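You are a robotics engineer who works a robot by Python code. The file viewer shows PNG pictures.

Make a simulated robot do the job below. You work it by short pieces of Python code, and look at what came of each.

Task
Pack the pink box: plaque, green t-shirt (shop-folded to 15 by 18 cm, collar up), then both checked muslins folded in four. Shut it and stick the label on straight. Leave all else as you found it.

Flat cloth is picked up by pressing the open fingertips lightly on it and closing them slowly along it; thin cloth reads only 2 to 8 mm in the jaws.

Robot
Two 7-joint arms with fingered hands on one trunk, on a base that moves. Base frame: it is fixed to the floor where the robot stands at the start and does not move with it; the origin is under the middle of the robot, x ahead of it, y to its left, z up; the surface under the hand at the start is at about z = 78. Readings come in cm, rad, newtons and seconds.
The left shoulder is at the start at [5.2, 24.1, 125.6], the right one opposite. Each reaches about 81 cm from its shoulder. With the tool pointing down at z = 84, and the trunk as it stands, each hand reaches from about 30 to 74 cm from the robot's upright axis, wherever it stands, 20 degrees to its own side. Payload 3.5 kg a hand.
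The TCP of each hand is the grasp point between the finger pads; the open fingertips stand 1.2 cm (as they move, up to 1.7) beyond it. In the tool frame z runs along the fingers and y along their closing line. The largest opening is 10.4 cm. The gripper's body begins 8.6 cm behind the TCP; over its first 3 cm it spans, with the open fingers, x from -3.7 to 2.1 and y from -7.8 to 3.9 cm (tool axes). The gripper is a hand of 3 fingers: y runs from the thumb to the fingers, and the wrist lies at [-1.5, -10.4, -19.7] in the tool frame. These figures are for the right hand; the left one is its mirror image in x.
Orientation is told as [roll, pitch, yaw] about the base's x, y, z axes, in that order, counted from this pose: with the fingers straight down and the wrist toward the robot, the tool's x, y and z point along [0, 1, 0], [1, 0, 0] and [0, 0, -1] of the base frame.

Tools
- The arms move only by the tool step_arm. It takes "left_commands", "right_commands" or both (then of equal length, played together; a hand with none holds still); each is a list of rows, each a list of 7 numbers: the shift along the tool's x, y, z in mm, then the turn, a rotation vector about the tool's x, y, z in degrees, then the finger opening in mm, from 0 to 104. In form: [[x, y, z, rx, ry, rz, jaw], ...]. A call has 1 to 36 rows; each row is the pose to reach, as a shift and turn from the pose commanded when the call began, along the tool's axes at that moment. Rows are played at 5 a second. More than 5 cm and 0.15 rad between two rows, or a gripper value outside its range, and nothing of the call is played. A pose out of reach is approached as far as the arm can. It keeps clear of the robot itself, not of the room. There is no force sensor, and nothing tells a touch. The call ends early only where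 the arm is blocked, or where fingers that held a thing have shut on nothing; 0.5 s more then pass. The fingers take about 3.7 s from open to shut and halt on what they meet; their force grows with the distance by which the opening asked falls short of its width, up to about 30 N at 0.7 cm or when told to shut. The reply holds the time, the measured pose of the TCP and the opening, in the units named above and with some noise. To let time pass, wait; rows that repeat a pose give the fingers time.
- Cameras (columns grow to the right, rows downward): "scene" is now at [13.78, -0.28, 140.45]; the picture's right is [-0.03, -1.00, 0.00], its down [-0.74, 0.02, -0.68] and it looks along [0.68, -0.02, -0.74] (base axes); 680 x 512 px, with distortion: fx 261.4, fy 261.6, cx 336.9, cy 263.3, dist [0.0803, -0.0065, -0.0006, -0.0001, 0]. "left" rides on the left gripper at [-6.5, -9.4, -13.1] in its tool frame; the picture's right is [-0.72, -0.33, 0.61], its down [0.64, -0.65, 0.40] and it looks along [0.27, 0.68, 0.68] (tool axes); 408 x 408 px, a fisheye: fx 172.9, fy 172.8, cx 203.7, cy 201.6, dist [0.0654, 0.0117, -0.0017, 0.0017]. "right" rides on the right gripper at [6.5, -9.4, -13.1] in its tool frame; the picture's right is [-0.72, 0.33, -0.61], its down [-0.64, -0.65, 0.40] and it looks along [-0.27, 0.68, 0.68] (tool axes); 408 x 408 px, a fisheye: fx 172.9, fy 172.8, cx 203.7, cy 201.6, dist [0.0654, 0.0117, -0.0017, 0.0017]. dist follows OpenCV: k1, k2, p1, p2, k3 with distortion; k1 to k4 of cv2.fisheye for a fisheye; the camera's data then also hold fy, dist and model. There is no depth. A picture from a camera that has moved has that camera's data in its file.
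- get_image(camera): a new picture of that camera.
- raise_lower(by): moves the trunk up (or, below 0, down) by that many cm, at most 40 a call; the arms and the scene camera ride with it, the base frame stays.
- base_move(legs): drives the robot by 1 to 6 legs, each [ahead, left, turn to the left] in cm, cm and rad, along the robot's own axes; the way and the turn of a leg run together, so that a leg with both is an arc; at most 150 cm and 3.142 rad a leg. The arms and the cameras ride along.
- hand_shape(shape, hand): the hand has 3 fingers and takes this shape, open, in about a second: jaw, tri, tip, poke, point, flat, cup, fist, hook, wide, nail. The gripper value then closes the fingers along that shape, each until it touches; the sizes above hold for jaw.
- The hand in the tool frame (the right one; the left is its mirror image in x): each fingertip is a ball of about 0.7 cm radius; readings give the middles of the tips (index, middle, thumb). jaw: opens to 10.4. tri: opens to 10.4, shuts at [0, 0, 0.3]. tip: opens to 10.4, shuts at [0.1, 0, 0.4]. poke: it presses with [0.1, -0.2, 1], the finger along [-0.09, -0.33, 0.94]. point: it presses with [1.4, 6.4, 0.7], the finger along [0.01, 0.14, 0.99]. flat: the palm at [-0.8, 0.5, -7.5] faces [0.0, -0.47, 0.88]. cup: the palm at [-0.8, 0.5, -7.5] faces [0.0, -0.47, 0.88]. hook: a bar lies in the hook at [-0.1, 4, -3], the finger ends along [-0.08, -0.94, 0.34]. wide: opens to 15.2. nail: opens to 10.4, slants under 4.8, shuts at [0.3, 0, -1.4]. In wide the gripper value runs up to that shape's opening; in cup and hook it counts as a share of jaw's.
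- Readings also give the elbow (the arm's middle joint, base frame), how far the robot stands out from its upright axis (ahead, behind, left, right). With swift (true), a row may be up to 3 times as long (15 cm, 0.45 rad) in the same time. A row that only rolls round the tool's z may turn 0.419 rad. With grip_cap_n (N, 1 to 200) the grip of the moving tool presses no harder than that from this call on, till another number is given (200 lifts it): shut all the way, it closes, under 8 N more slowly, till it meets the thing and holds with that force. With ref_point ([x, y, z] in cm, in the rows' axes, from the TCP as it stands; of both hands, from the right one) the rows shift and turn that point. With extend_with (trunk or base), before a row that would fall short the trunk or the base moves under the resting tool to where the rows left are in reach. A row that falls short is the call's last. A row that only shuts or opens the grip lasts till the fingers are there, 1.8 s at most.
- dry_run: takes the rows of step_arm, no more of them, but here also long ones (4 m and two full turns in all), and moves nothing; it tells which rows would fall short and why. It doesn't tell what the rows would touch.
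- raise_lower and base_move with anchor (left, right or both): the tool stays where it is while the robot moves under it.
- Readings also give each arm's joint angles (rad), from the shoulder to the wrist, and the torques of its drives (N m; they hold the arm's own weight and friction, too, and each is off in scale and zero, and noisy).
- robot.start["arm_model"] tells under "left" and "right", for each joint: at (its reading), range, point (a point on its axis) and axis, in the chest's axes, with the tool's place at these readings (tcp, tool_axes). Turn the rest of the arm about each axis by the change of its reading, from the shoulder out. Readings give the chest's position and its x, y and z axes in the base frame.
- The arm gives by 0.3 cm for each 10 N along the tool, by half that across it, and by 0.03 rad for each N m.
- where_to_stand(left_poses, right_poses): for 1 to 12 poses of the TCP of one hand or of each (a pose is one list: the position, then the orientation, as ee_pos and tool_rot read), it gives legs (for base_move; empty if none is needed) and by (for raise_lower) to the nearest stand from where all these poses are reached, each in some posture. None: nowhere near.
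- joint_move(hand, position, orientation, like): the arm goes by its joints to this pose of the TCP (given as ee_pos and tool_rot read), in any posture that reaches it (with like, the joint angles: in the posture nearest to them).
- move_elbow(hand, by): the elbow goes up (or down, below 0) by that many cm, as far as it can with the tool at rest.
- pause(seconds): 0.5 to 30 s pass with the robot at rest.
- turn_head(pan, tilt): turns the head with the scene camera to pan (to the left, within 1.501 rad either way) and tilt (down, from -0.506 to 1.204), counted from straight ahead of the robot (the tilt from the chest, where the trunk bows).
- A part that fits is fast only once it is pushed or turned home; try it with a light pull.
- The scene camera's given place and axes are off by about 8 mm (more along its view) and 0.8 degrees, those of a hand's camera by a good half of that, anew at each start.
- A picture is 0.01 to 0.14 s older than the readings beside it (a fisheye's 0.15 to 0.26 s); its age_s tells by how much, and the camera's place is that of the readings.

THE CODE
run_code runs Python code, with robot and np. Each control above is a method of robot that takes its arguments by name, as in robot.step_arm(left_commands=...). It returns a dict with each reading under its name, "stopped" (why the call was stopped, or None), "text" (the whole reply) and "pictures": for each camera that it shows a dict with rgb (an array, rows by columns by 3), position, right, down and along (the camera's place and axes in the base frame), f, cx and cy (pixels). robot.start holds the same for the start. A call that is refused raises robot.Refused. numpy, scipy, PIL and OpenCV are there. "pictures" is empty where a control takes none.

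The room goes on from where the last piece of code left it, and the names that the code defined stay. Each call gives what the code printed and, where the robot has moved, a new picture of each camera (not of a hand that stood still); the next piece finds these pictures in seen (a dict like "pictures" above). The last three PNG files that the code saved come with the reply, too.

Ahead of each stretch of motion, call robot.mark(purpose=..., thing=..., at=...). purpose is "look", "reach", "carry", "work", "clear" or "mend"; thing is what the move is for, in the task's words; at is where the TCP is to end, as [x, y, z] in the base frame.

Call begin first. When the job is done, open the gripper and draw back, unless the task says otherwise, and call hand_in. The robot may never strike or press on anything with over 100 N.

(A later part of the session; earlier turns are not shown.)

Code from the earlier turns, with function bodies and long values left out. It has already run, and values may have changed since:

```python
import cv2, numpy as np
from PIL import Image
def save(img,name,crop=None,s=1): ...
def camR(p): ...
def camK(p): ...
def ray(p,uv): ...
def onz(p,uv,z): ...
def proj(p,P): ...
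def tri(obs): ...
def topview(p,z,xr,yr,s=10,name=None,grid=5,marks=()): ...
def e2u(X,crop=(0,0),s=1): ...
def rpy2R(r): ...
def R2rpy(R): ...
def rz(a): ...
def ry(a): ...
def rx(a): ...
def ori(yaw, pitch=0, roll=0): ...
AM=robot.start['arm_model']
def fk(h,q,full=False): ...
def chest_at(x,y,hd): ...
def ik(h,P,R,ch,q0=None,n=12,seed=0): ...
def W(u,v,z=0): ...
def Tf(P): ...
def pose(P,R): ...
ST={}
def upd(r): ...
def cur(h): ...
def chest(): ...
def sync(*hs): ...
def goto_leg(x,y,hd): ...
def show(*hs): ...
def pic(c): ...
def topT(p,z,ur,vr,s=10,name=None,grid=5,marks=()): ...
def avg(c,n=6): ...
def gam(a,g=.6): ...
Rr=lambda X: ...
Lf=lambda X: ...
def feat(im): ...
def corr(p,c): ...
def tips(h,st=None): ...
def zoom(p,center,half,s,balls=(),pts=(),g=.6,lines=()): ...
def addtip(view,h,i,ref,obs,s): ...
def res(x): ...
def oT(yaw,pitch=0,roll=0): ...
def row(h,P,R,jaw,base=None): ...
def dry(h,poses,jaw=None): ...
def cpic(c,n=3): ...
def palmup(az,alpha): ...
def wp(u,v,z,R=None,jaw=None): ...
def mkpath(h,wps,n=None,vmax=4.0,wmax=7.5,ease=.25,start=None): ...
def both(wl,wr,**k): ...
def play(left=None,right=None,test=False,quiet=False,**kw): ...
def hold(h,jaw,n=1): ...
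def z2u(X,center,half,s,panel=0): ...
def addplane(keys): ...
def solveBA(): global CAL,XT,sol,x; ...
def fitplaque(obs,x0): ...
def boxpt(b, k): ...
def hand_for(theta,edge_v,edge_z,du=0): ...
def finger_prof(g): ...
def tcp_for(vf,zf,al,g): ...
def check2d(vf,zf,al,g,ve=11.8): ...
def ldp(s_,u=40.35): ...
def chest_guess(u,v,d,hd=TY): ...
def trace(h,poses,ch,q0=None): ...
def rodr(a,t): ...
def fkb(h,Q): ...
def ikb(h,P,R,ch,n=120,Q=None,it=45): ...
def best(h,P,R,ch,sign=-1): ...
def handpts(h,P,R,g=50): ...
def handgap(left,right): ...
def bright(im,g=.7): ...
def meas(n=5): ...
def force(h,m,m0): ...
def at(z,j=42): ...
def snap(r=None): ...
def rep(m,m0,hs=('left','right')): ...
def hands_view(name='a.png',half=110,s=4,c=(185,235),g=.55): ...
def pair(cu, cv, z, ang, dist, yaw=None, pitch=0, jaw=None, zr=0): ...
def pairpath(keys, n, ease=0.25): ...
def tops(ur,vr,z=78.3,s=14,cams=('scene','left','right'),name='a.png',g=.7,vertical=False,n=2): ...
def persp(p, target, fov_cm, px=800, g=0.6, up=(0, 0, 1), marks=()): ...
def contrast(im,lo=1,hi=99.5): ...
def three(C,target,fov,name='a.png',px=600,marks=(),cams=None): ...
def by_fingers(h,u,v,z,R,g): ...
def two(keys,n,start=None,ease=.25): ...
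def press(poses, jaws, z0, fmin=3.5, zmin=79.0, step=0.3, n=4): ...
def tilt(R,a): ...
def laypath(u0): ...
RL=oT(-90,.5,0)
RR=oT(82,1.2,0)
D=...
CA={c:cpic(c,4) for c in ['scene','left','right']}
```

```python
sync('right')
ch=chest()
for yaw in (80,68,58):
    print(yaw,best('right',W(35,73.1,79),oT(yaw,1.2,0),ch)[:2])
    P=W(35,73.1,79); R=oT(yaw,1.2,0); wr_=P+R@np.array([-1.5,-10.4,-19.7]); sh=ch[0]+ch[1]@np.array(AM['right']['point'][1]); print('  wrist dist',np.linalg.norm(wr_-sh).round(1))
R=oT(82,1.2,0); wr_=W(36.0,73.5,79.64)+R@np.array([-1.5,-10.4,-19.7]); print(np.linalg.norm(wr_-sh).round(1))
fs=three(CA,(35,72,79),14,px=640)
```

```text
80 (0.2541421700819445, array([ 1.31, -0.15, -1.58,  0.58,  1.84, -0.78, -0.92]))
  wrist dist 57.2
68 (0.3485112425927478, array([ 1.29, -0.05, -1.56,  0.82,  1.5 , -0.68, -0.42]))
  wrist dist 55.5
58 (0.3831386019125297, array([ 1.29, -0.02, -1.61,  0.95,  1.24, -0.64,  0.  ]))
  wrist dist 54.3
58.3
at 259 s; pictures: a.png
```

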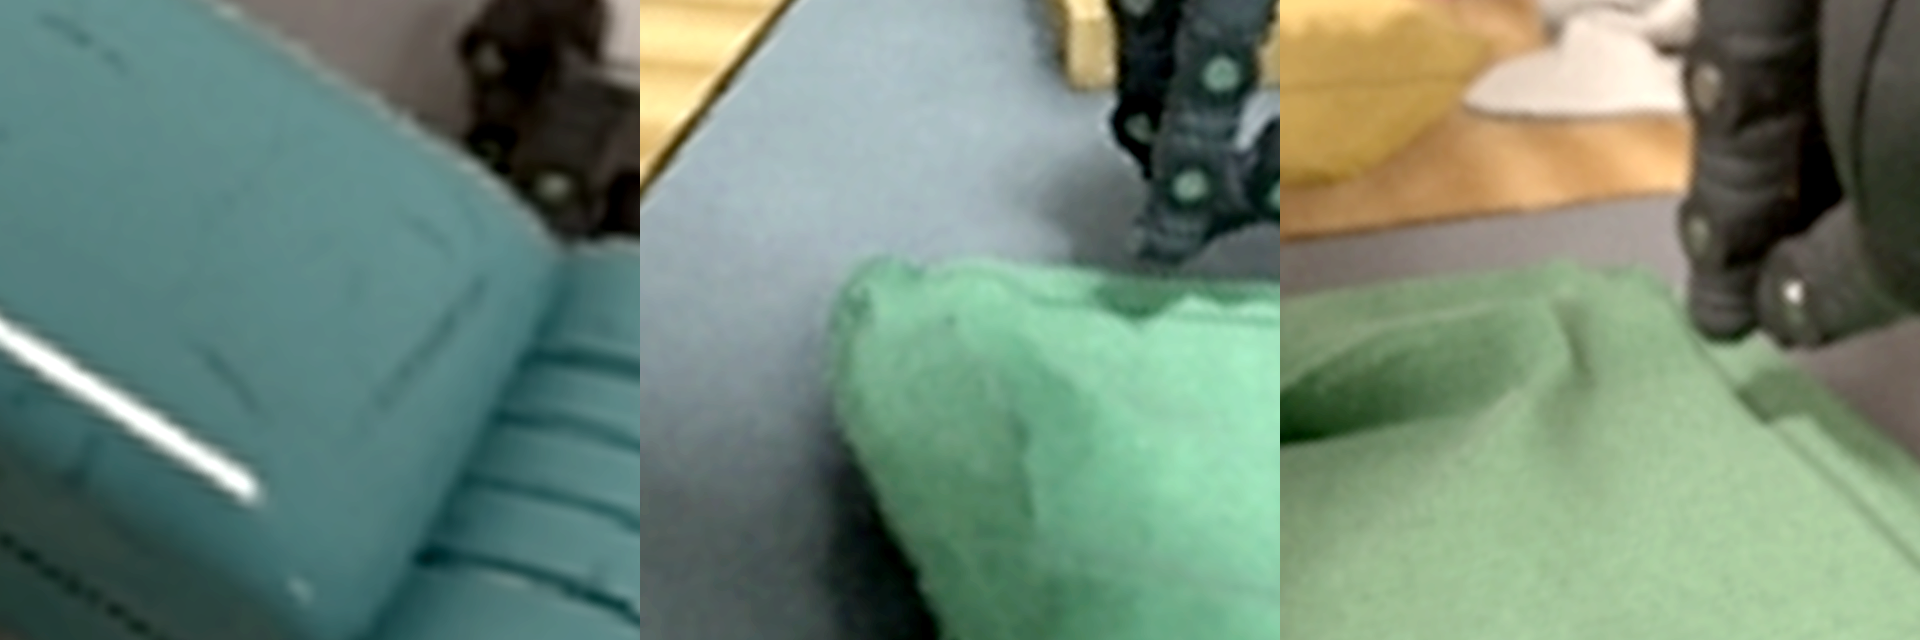

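```python
robot.mark(purpose='mend',thing='green t-shirt',at=[float(x) for x in W(35,73.3,79.1)])
pr=mkpath('right',[wp(35.8,69.5,83,oT(76,16,0),12),wp(35,73.2,83,oT(68,1.2,0),24)],n=7)
play(right=pr)
CA={c:cpic(c,4) for c in ['scene','left','right']}
fs=three(CA,(35,73,79),14,px=640)
Image.fromarray(np.hstack([contrast(gam(topT(CA[c],78.8,(22,42),(62,80),s=36,grid=2),.6)) for c in ('left','right')])).save('b.png')
```

```text
t 260.6 stopped None base [22.09, 47.72, -0.095] chest [27.3, 47.22, 119.09]
right T [35.07 73.1  83.05] err [ 0.07 -0.1   0.05] rpyT [ 0.  -1.5 68. ] gap 2.21 q [1.388, 0.002, -1.611, 0.963, 1.511, -0.703, -0.297] elb [ 15.  41. 109.]
at 261 s; pictures: scene, right, a.png, b.png
```

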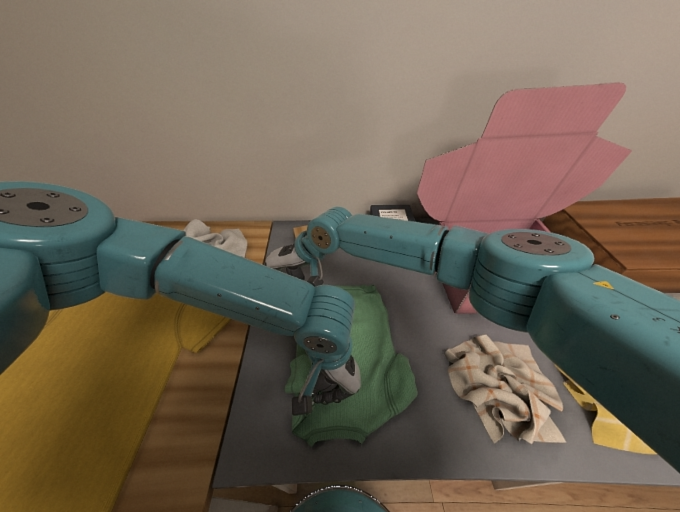

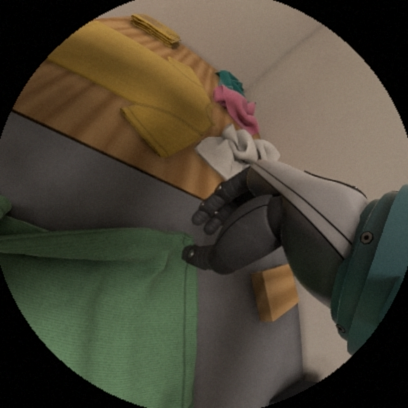

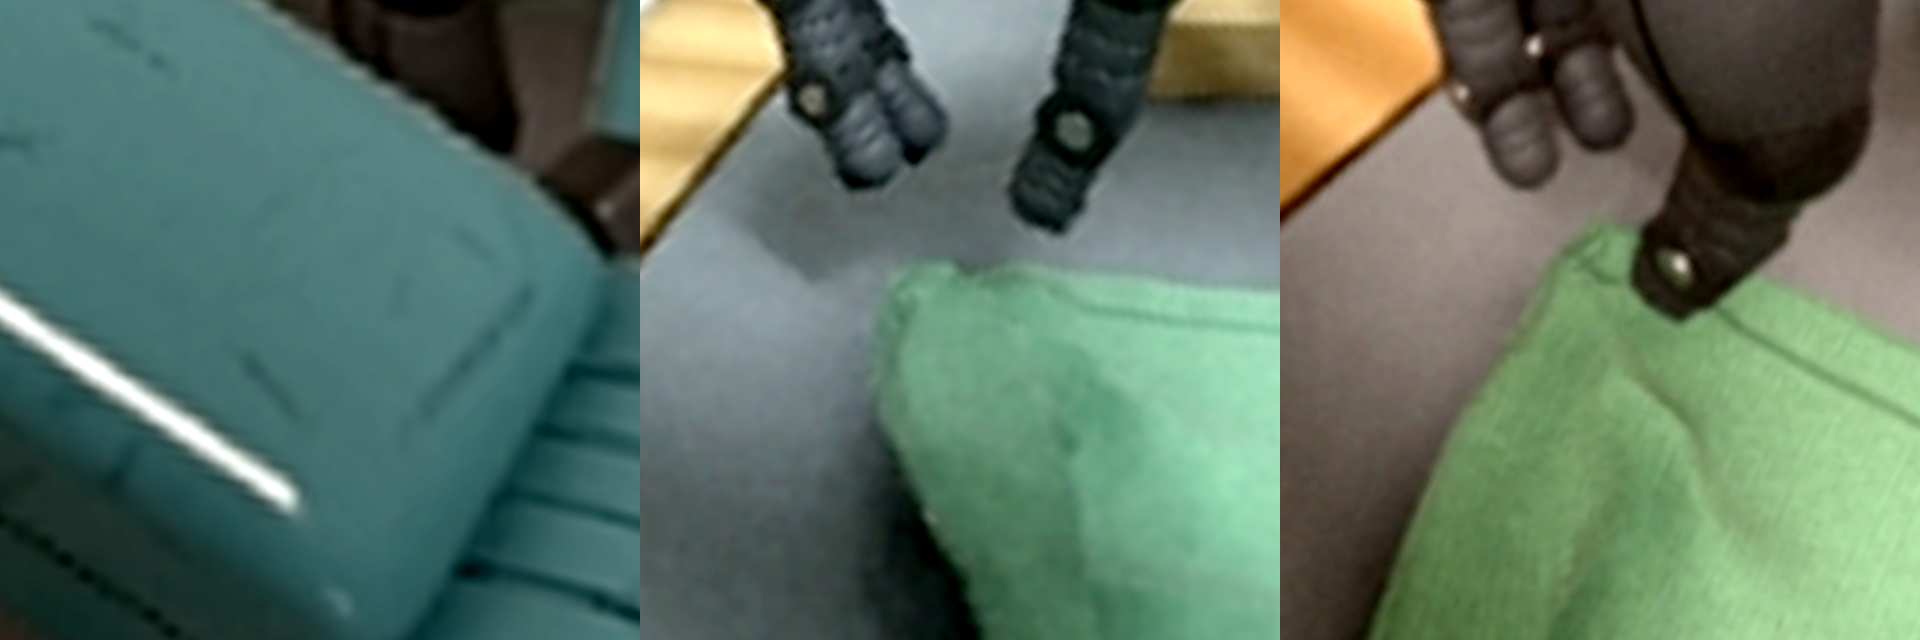

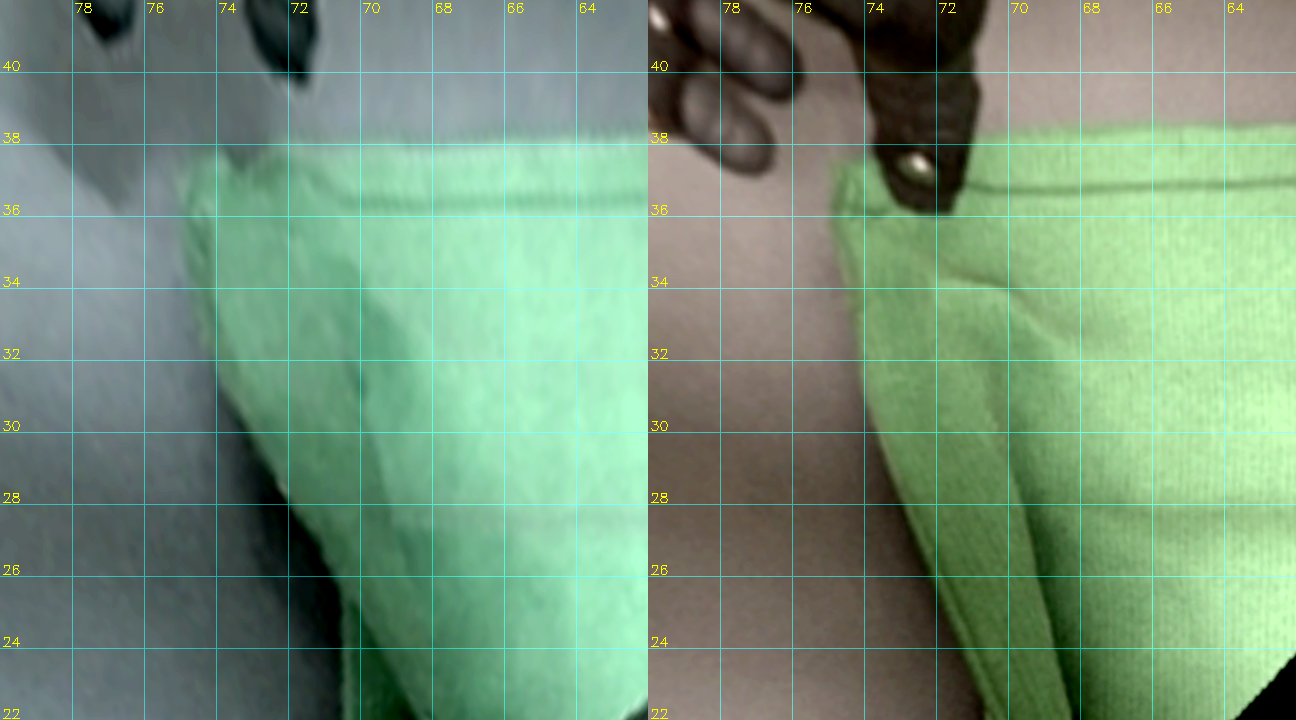

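```python
RR=oT(68,1.2,0)
press({'right':(35.4,73.5,RR)},{'right':22},{'right':79.1},fmin=3,zmin=78.95,step=.15,n=4)
play(right=hold('right',0),quiet=True)
robot.mark(purpose='work',thing='green t-shirt',at=[float(x) for x in W(36.5,67,80.9)])
pr=mkpath('right',[wp(35.8,72.8,81.3,oT(70,8,0),0),wp(36.3,70,82.6,oT(74,18,0),0),wp(36.5,66.8,81.0,oT(78,28,0),0)],n=10)
if play(right=pr,test=True): play(right=pr)
CA={c:cpic(c,4) for c in ['scene','left','right']}
Image.fromarray(np.hstack([contrast(gam(topT(CA[c],78.9,(2,42),(46,80),s=18,grid=2),.6)) for c in CA])).save('b.png')
fs=three(CA,(26,68,80),30,px=640)
```

```text
right z 79.1 lag 0.3; 
10 rows: every row is in reach
t 265.9 stopped None base [22.09, 47.72, -0.095] chest [27.31, 47.23, 119.1]
right T [36.51 66.83 80.97] err [ 0.01  0.03 -0.03] rpyT [  0.  -28.3  78.1] gap 0.0 q [1.023, 0.201, -1.096, 0.897, 2.018, -0.756, -1.403] elb [ 11.  35. 101.]
at 266 s; pictures: scene, right, b.png, a.png
```

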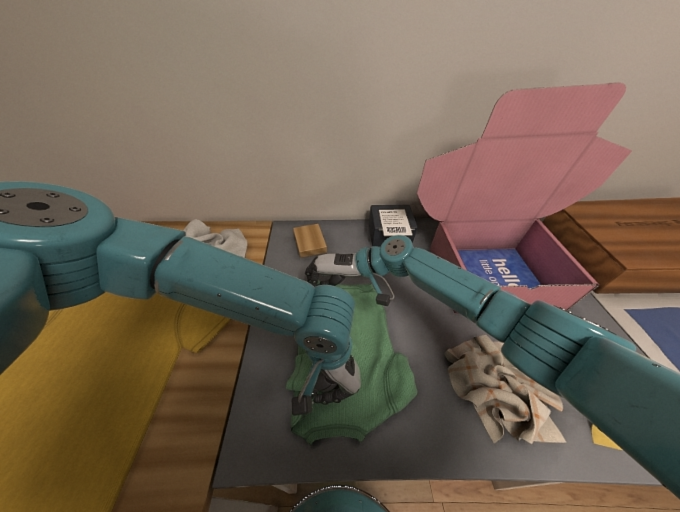

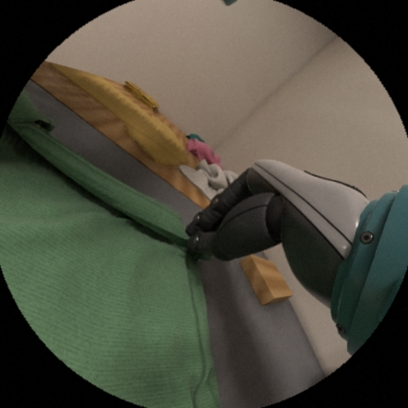

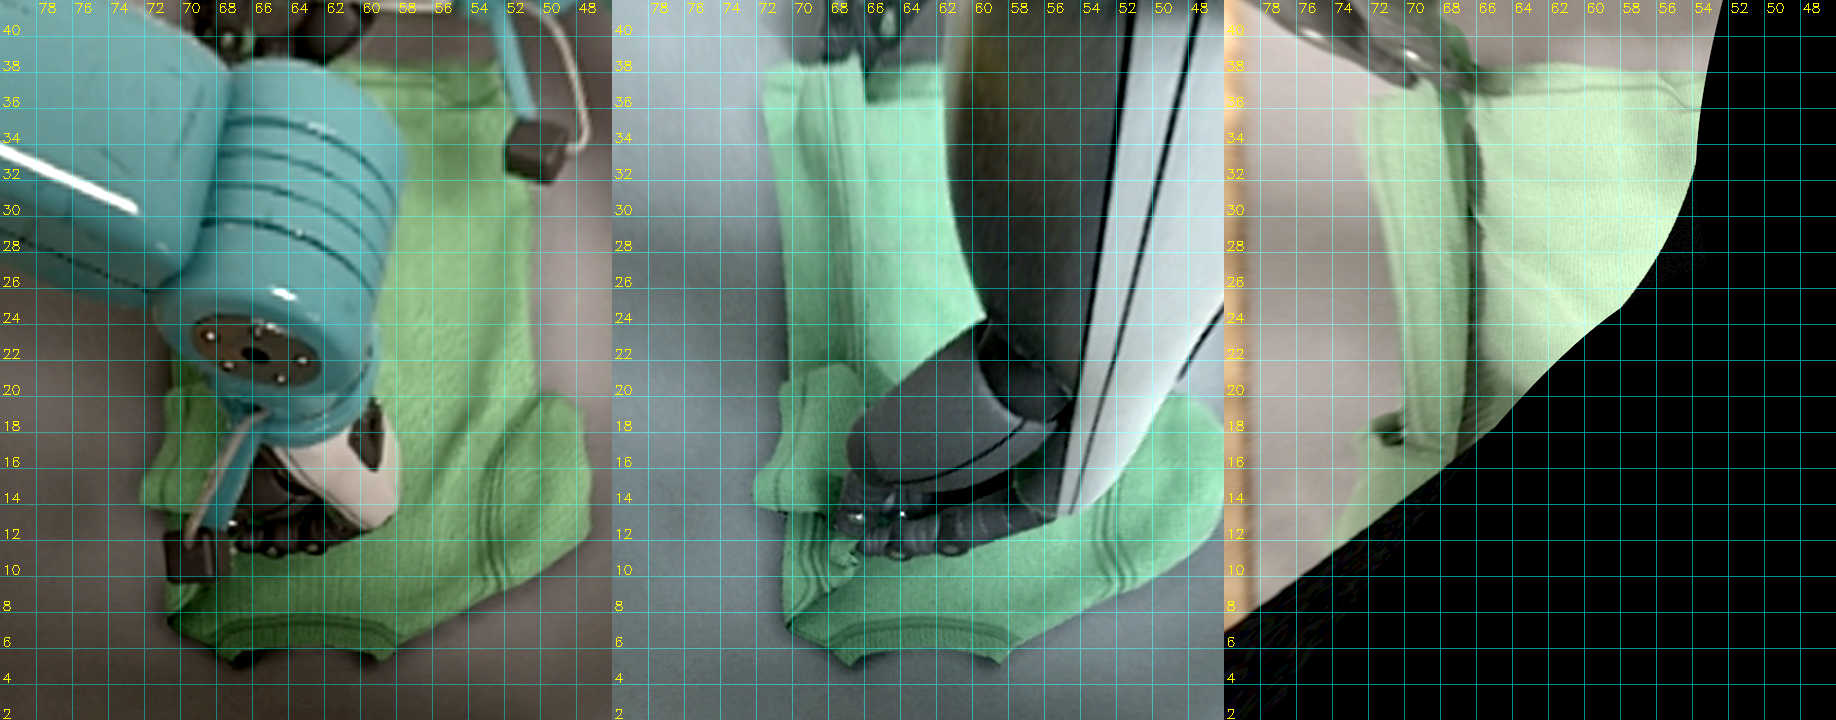

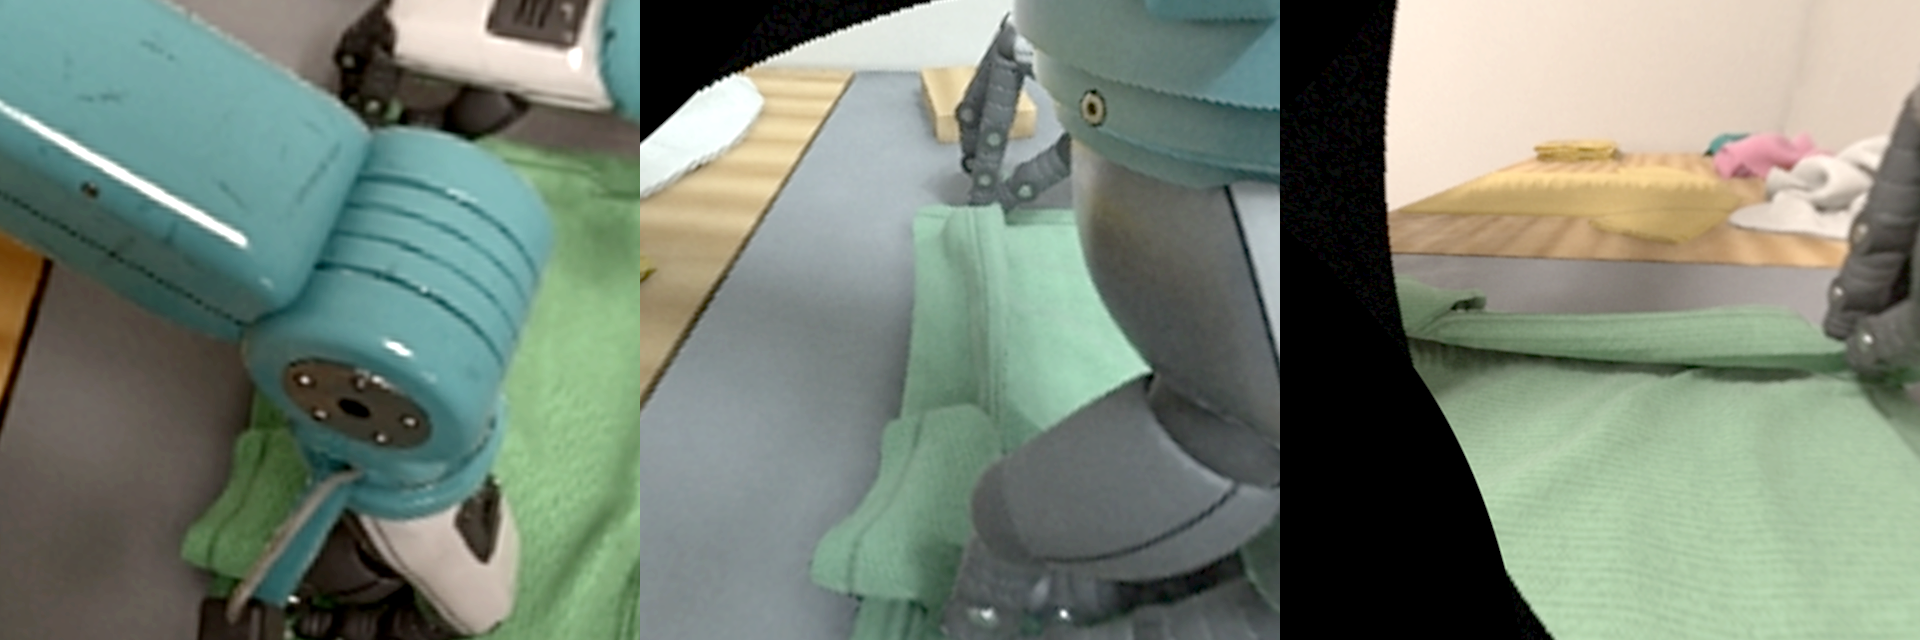

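```python
play(**both([wp(12.3,65.6,80.6,oT(-90,-35,0),0)],[wp(36.5,64.9,80.3,oT(78,28,0),0)],n=4),quiet=True)
play(left=hold('left',18),right=hold('right',18),quiet=True)
robot.mark(purpose='reach',thing='green t-shirt',at=[float(x) for x in W(13,50,84)])
D=both([wp(12.3,63.6,82.6,oT(-90,-30,0),18),wp(12.5,64,87,oT(-88,-15,0),20)],[wp(36.5,63,82,oT(78,25,0),18),wp(36,58,87,oT(75,12,0),20)],n=6)
play(**D)
CA={c:cpic(c,4) for c in ['scene','left','right']}
Image.fromarray(np.hstack([contrast(gam(topT(CA[c],78.9,(2,42),(44,78),s=18,grid=2),.6)) for c in CA])).save('b.png')
```

```text
t 270.1 stopped None base [22.09, 47.72, -0.095] chest [27.29, 47.23, 119.13]
left T [12.49 63.94 86.95] err [-0.01 -0.06 -0.05] rpyT [  0.1  14.9 -88. ] gap 1.95 q [1.637, 0.407, -1.862, 2.103, 1.251, -0.956, 0.239] elb [ 16.  96. 116.]
right T [36.03 57.96 86.9 ] err [ 0.03 -0.04 -0.1 ] rpyT [ -0.1 -12.2  75.3] gap 1.95 q [1.274, 0.503, -1.347, 1.299, 1.791, -0.785, -0.819] elb [ 12.  26. 108.]
at 270 s; pictures: scene, right, left, b.png
```

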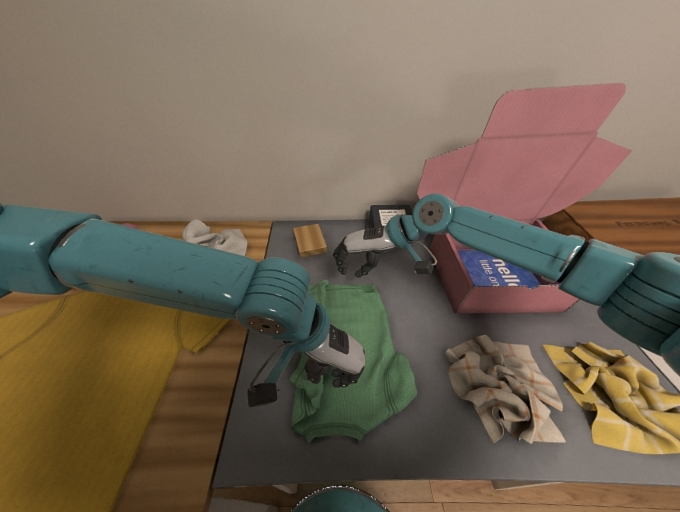

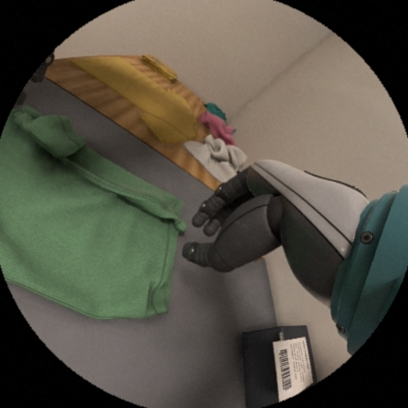

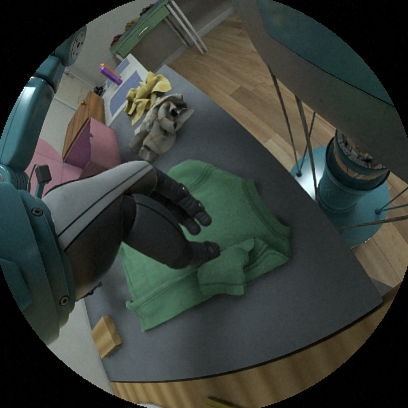

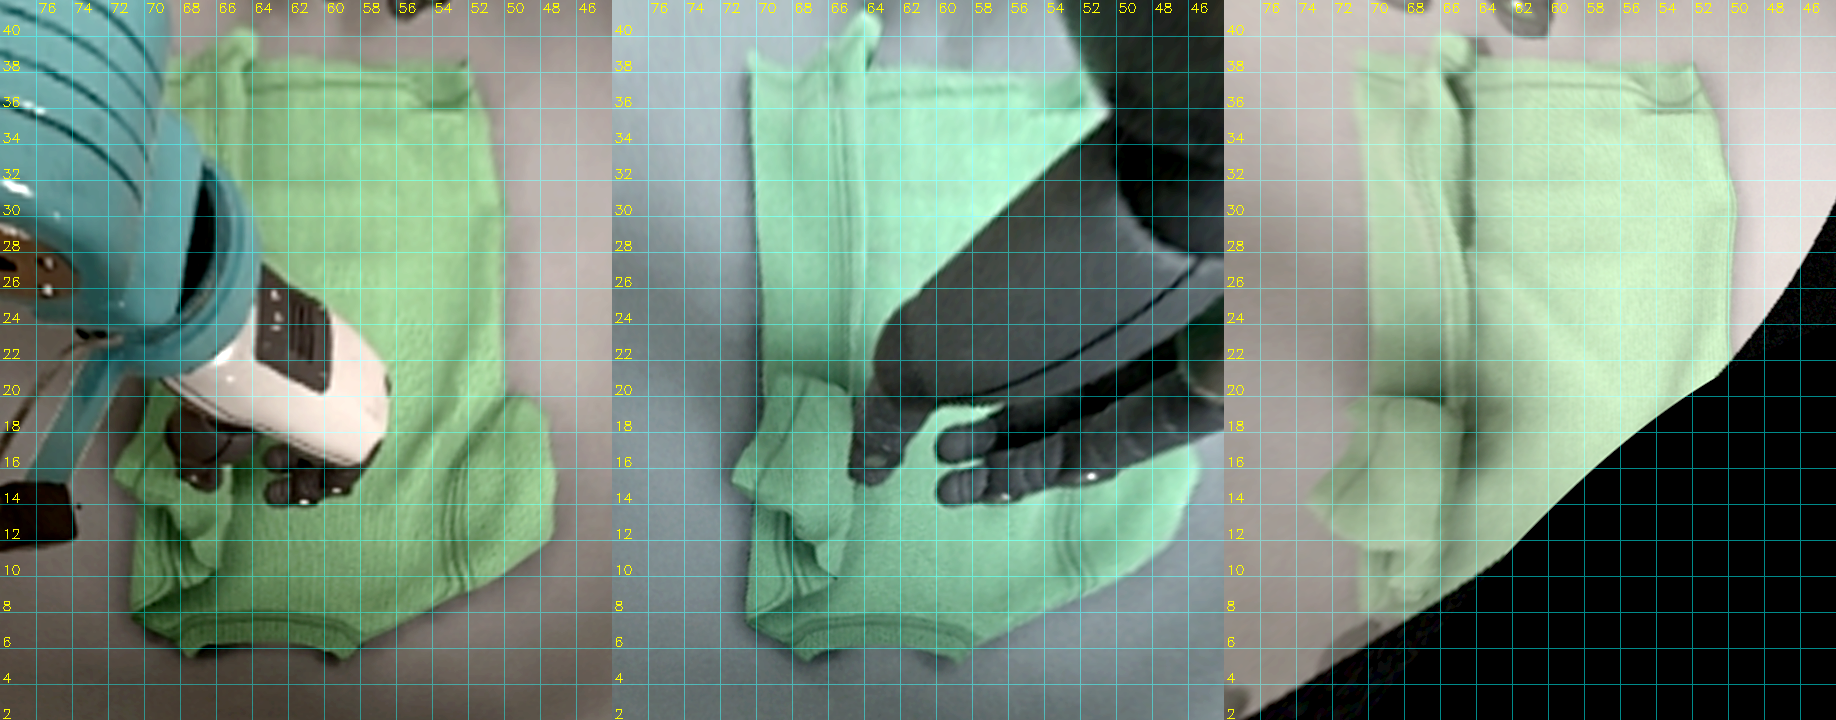

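```python
RR=oT(90,1.2,0); RL=oT(-68,.5,0)
D=both([wp(17,68,88,oT(-80,-6,0),22),wp(31,66,88,oT(-72,0,0),22),wp(35.5,52.5,82.7,RL,22)],[wp(31,48,88,oT(80,6,0),22),wp(17,46.5,87,oT(88,2,0),23),wp(13.3,48.7,82.7,RR,23)])
print(handgap(D['left'],D['right']))
if play(**D,test=True):
    play(**D)
    CA={c:cpic(c,4) for c in ['scene','left','right']}
    Image.fromarray(np.hstack([contrast(gam(topT(CA[c],78.7,(2,42),(42,74),s=19,grid=2),.6)) for c in CA])).save('b.png')
```

```text
[14.  15.4 16.2 13.4 10.8  8.7  9.6 11.6 14.1 13.5 11.8 11.  10.8]
13 rows: every row is in reach
t 273.1 stopped None base [22.09, 47.72, -0.095] chest [27.28, 47.24, 119.19]
left T [35.46 52.43 82.69] err [-0.04 -0.07 -0.01] rpyT [ -0.3  -0.6 -68. ] gap 2.11 q [1.419, -0.01, -1.686, 0.922, 1.616, -0.675, -0.337] elb [ 16.  83. 110.]
right T [13.29 48.67 82.64] err [-0.01 -0.03 -0.06] rpyT [-0.  -1.1 89.9] gap 2.23 q [1.117, 1.031, -1.504, 2.149, 1.428, -0.782, -0.592] elb [  2.  14. 109.]
at 273 s; pictures: scene, right, left, b.png
```

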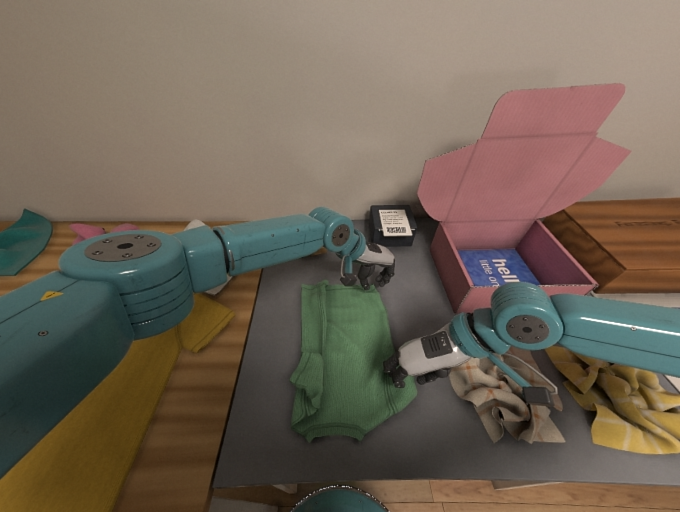

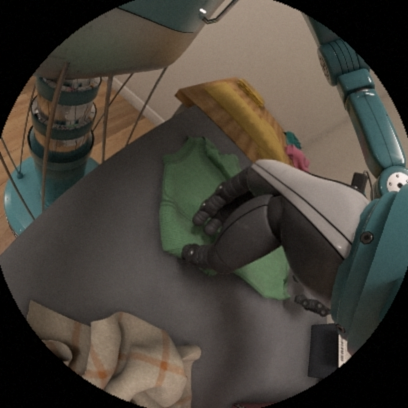

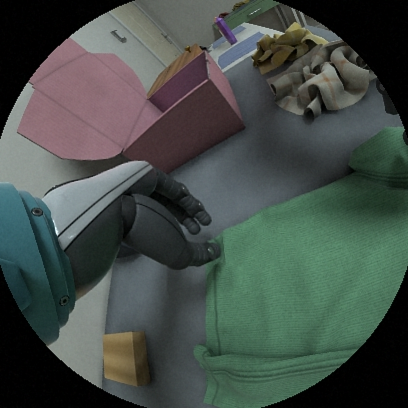

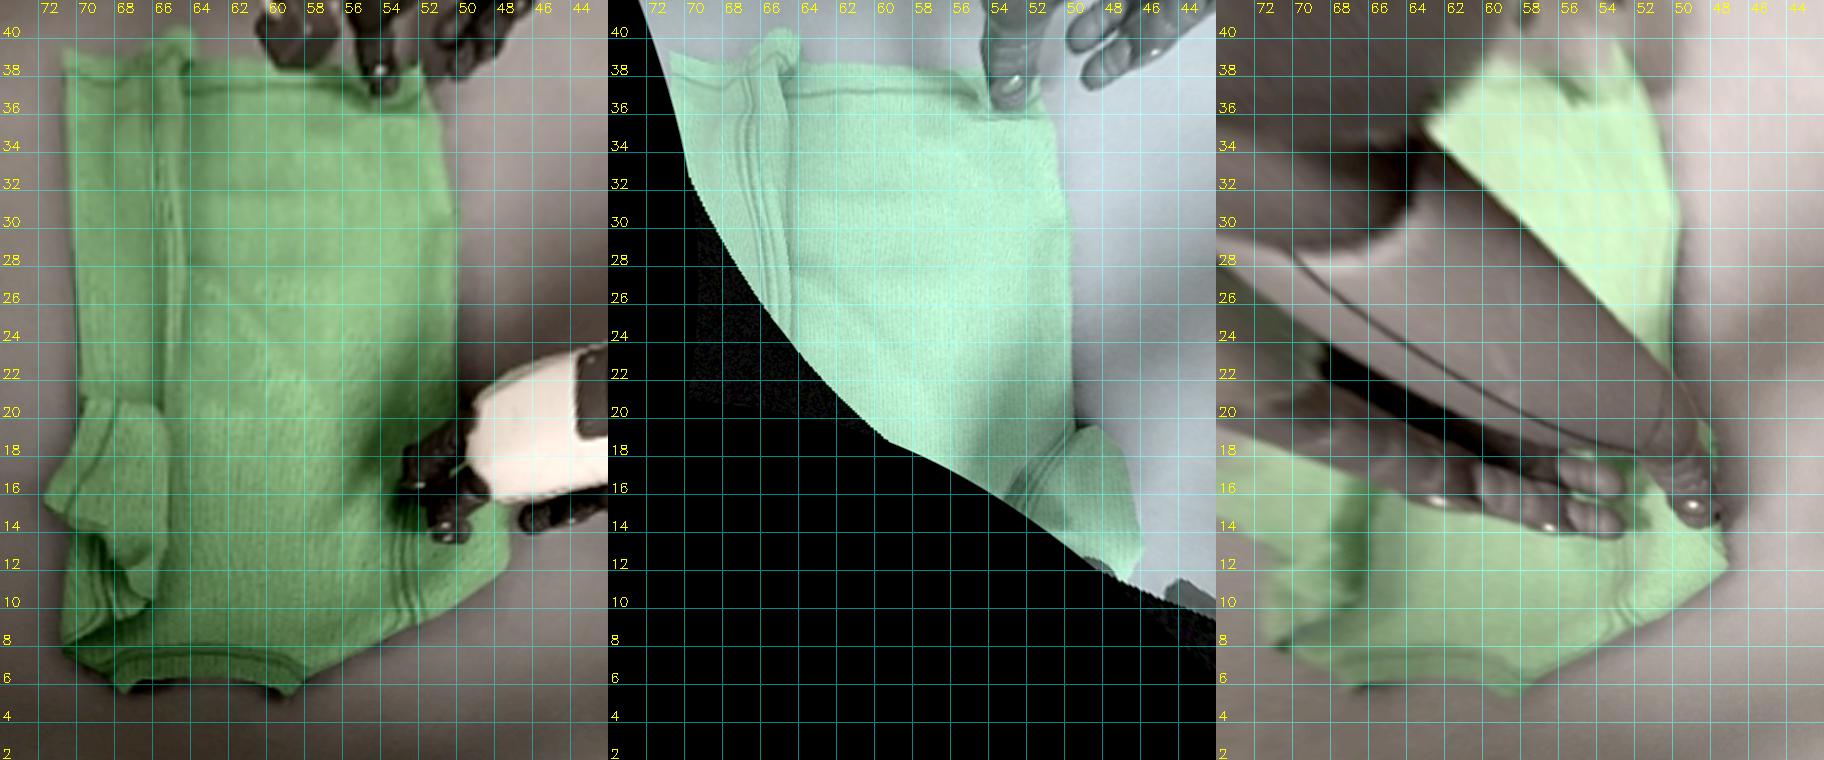

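```python
robot.mark(purpose='reach',thing='green t-shirt',at=[float(x) for x in W(13.6,48.7,79.1)])
press({'right':(13.6,48.7,RR),'left':(35.2,52.2,RL)},{'left':22,'right':23},{'left':79.1,'right':79.15},fmin=3,zmin=78.95,step=.15,n=4)
play(left=hold('left',0),right=hold('right',0),quiet=True)
robot.mark(purpose='work',thing='green t-shirt',at=[float(x) for x in W(13.2,60.5,81)])
D=both([wp(35.5,53.1,81.4,oT(-70,8,0),0),wp(36,56.2,83,oT(-74,18,0),0),wp(36.3,60.3,80.9,oT(-78,28,0),0)],[wp(13.5,50.5,82.2,oT(90,-8,0),0),wp(13.2,55.3,84.3,oT(90,-22,0),0),wp(13.2,60.3,81.3,oT(90,-35,0),0)],n=12)
print(handgap(D['left'],D['right']).min())
if play(**D,test=True):
    play(**D)
CA={c:cpic(c,4) for c in ['scene','left','right']}
Image.fromarray(np.hstack([contrast(gam(topT(CA[c],78.9,(2,42),(44,76),s=19,grid=2),.6)) for c in CA])).save('b.png')
```

```text
right z 79.15 lag 0.21; left z 79.1 lag 0.2; 
9.4
12 rows: every row is in reach
t 279.4 stopped None base [22.09, 47.72, -0.095] chest [27.3, 47.23, 119.14]
left T [36.23 60.25 80.82] err [-0.07 -0.05 -0.08] rpyT [ -0.2 -28.  -78. ] gap 0.0 q [1.018, 0.267, -1.115, 0.951, 2.051, -0.754, -1.403] elb [ 11.  92. 101.]
right T [13.26 60.29 81.29] err [ 0.06 -0.01 -0.01] rpyT [ 0.1 35.  90.2] gap 0.0 q [1.3, 0.201, -1.667, 1.81, 1.136, -1.466, 0.07] elb [ 14.  35. 107.]
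at 279 s; pictures: scene, right, left, b.png
```

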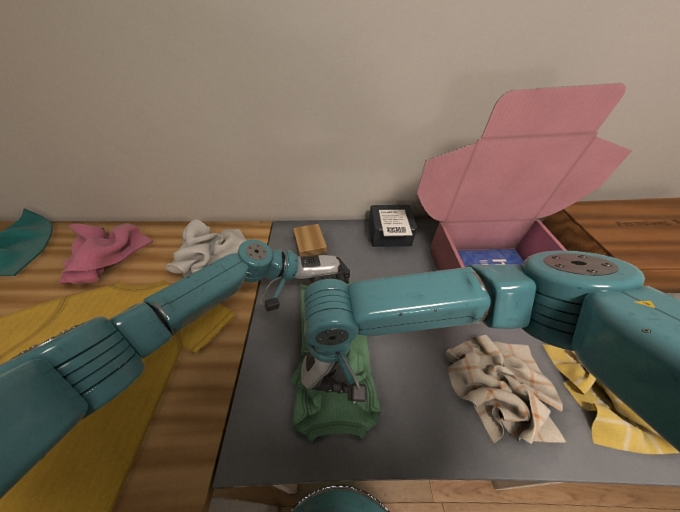

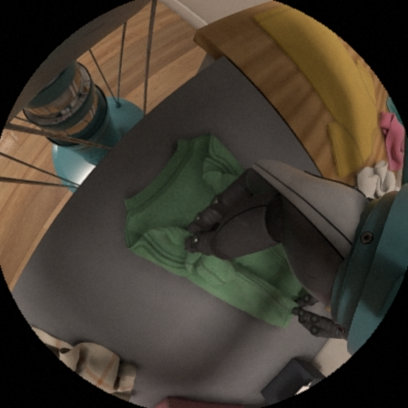

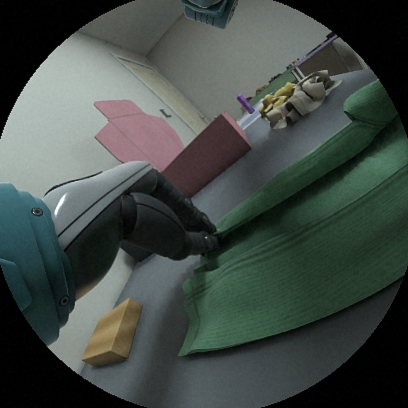

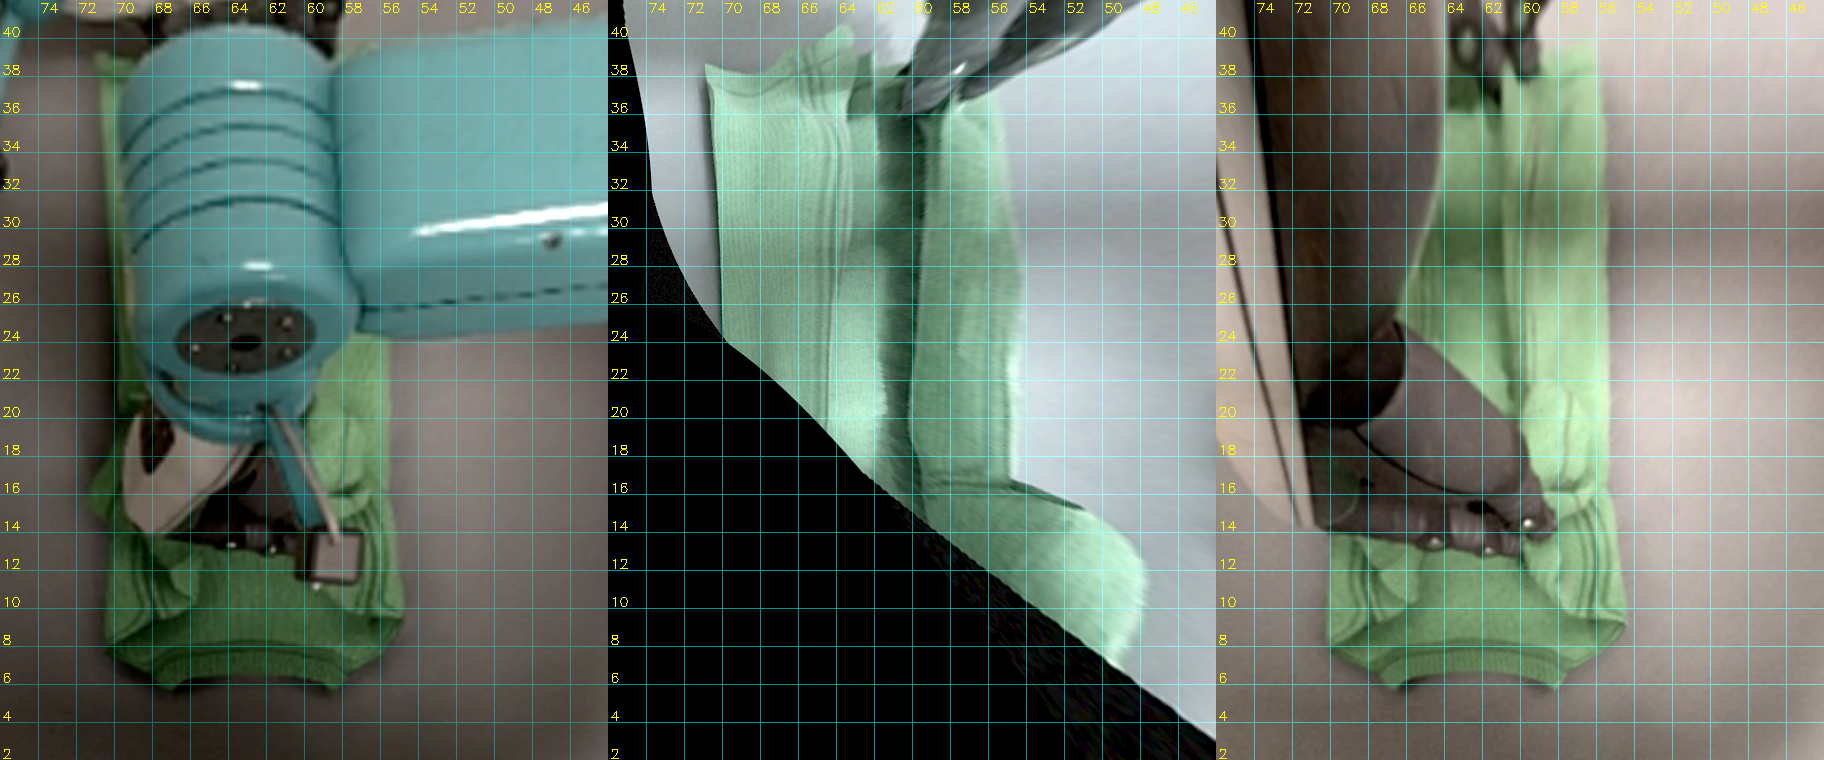

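```python
play(**both([wp(36.3,60.5,80.3,oT(-78,28,0),0)],[wp(13.0,61.4,80.6,oT(90,-35,0),0)],n=4),quiet=True)
play(left=hold('left',18),right=hold('right',18),quiet=True)
D=both([wp(36.3,62.2,82.2,oT(-78,25,0),18),wp(37,67,86,oT(-70,10,0),22)],[wp(13,63,82.8,oT(90,-30,0),18),wp(14,63,87,oT(86,-8,0),18)],n=6)
print(handgap(D['left'],D['right']).min())
play(**D)
CA={c:cpic(c,4) for c in ['scene','left','right']}
Image.fromarray(np.hstack([contrast(gam(topT(CA[c],79.2,(2,42),(47,79),s=19,grid=2),.6)) for c in CA])).save('b.png')
fs=three(CA,(14,66,80),22,px=640)
```

```text
9.9
t 283.3 stopped None base [22.09, 47.72, -0.095] chest [27.29, 47.23, 119.19]
left T [37.   66.94 85.98] err [ 0.   -0.06 -0.02] rpyT [  0.   -9.9 -69.8] gap 2.19 q [1.319, 0.489, -1.44, 1.293, 1.721, -0.705, -0.658] elb [ 13.  98. 109.]
right T [14.04 62.92 87.  ] err [ 0.04 -0.08  0.  ] rpyT [-0.1  7.8 86.3] gap 1.95 q [1.248, 0.469, -1.471, 2.068, 1.126, -1.152, 0.054] elb [ 12.  27. 107.]
at 283 s; pictures: scene, right, left, b.png, a.png
```

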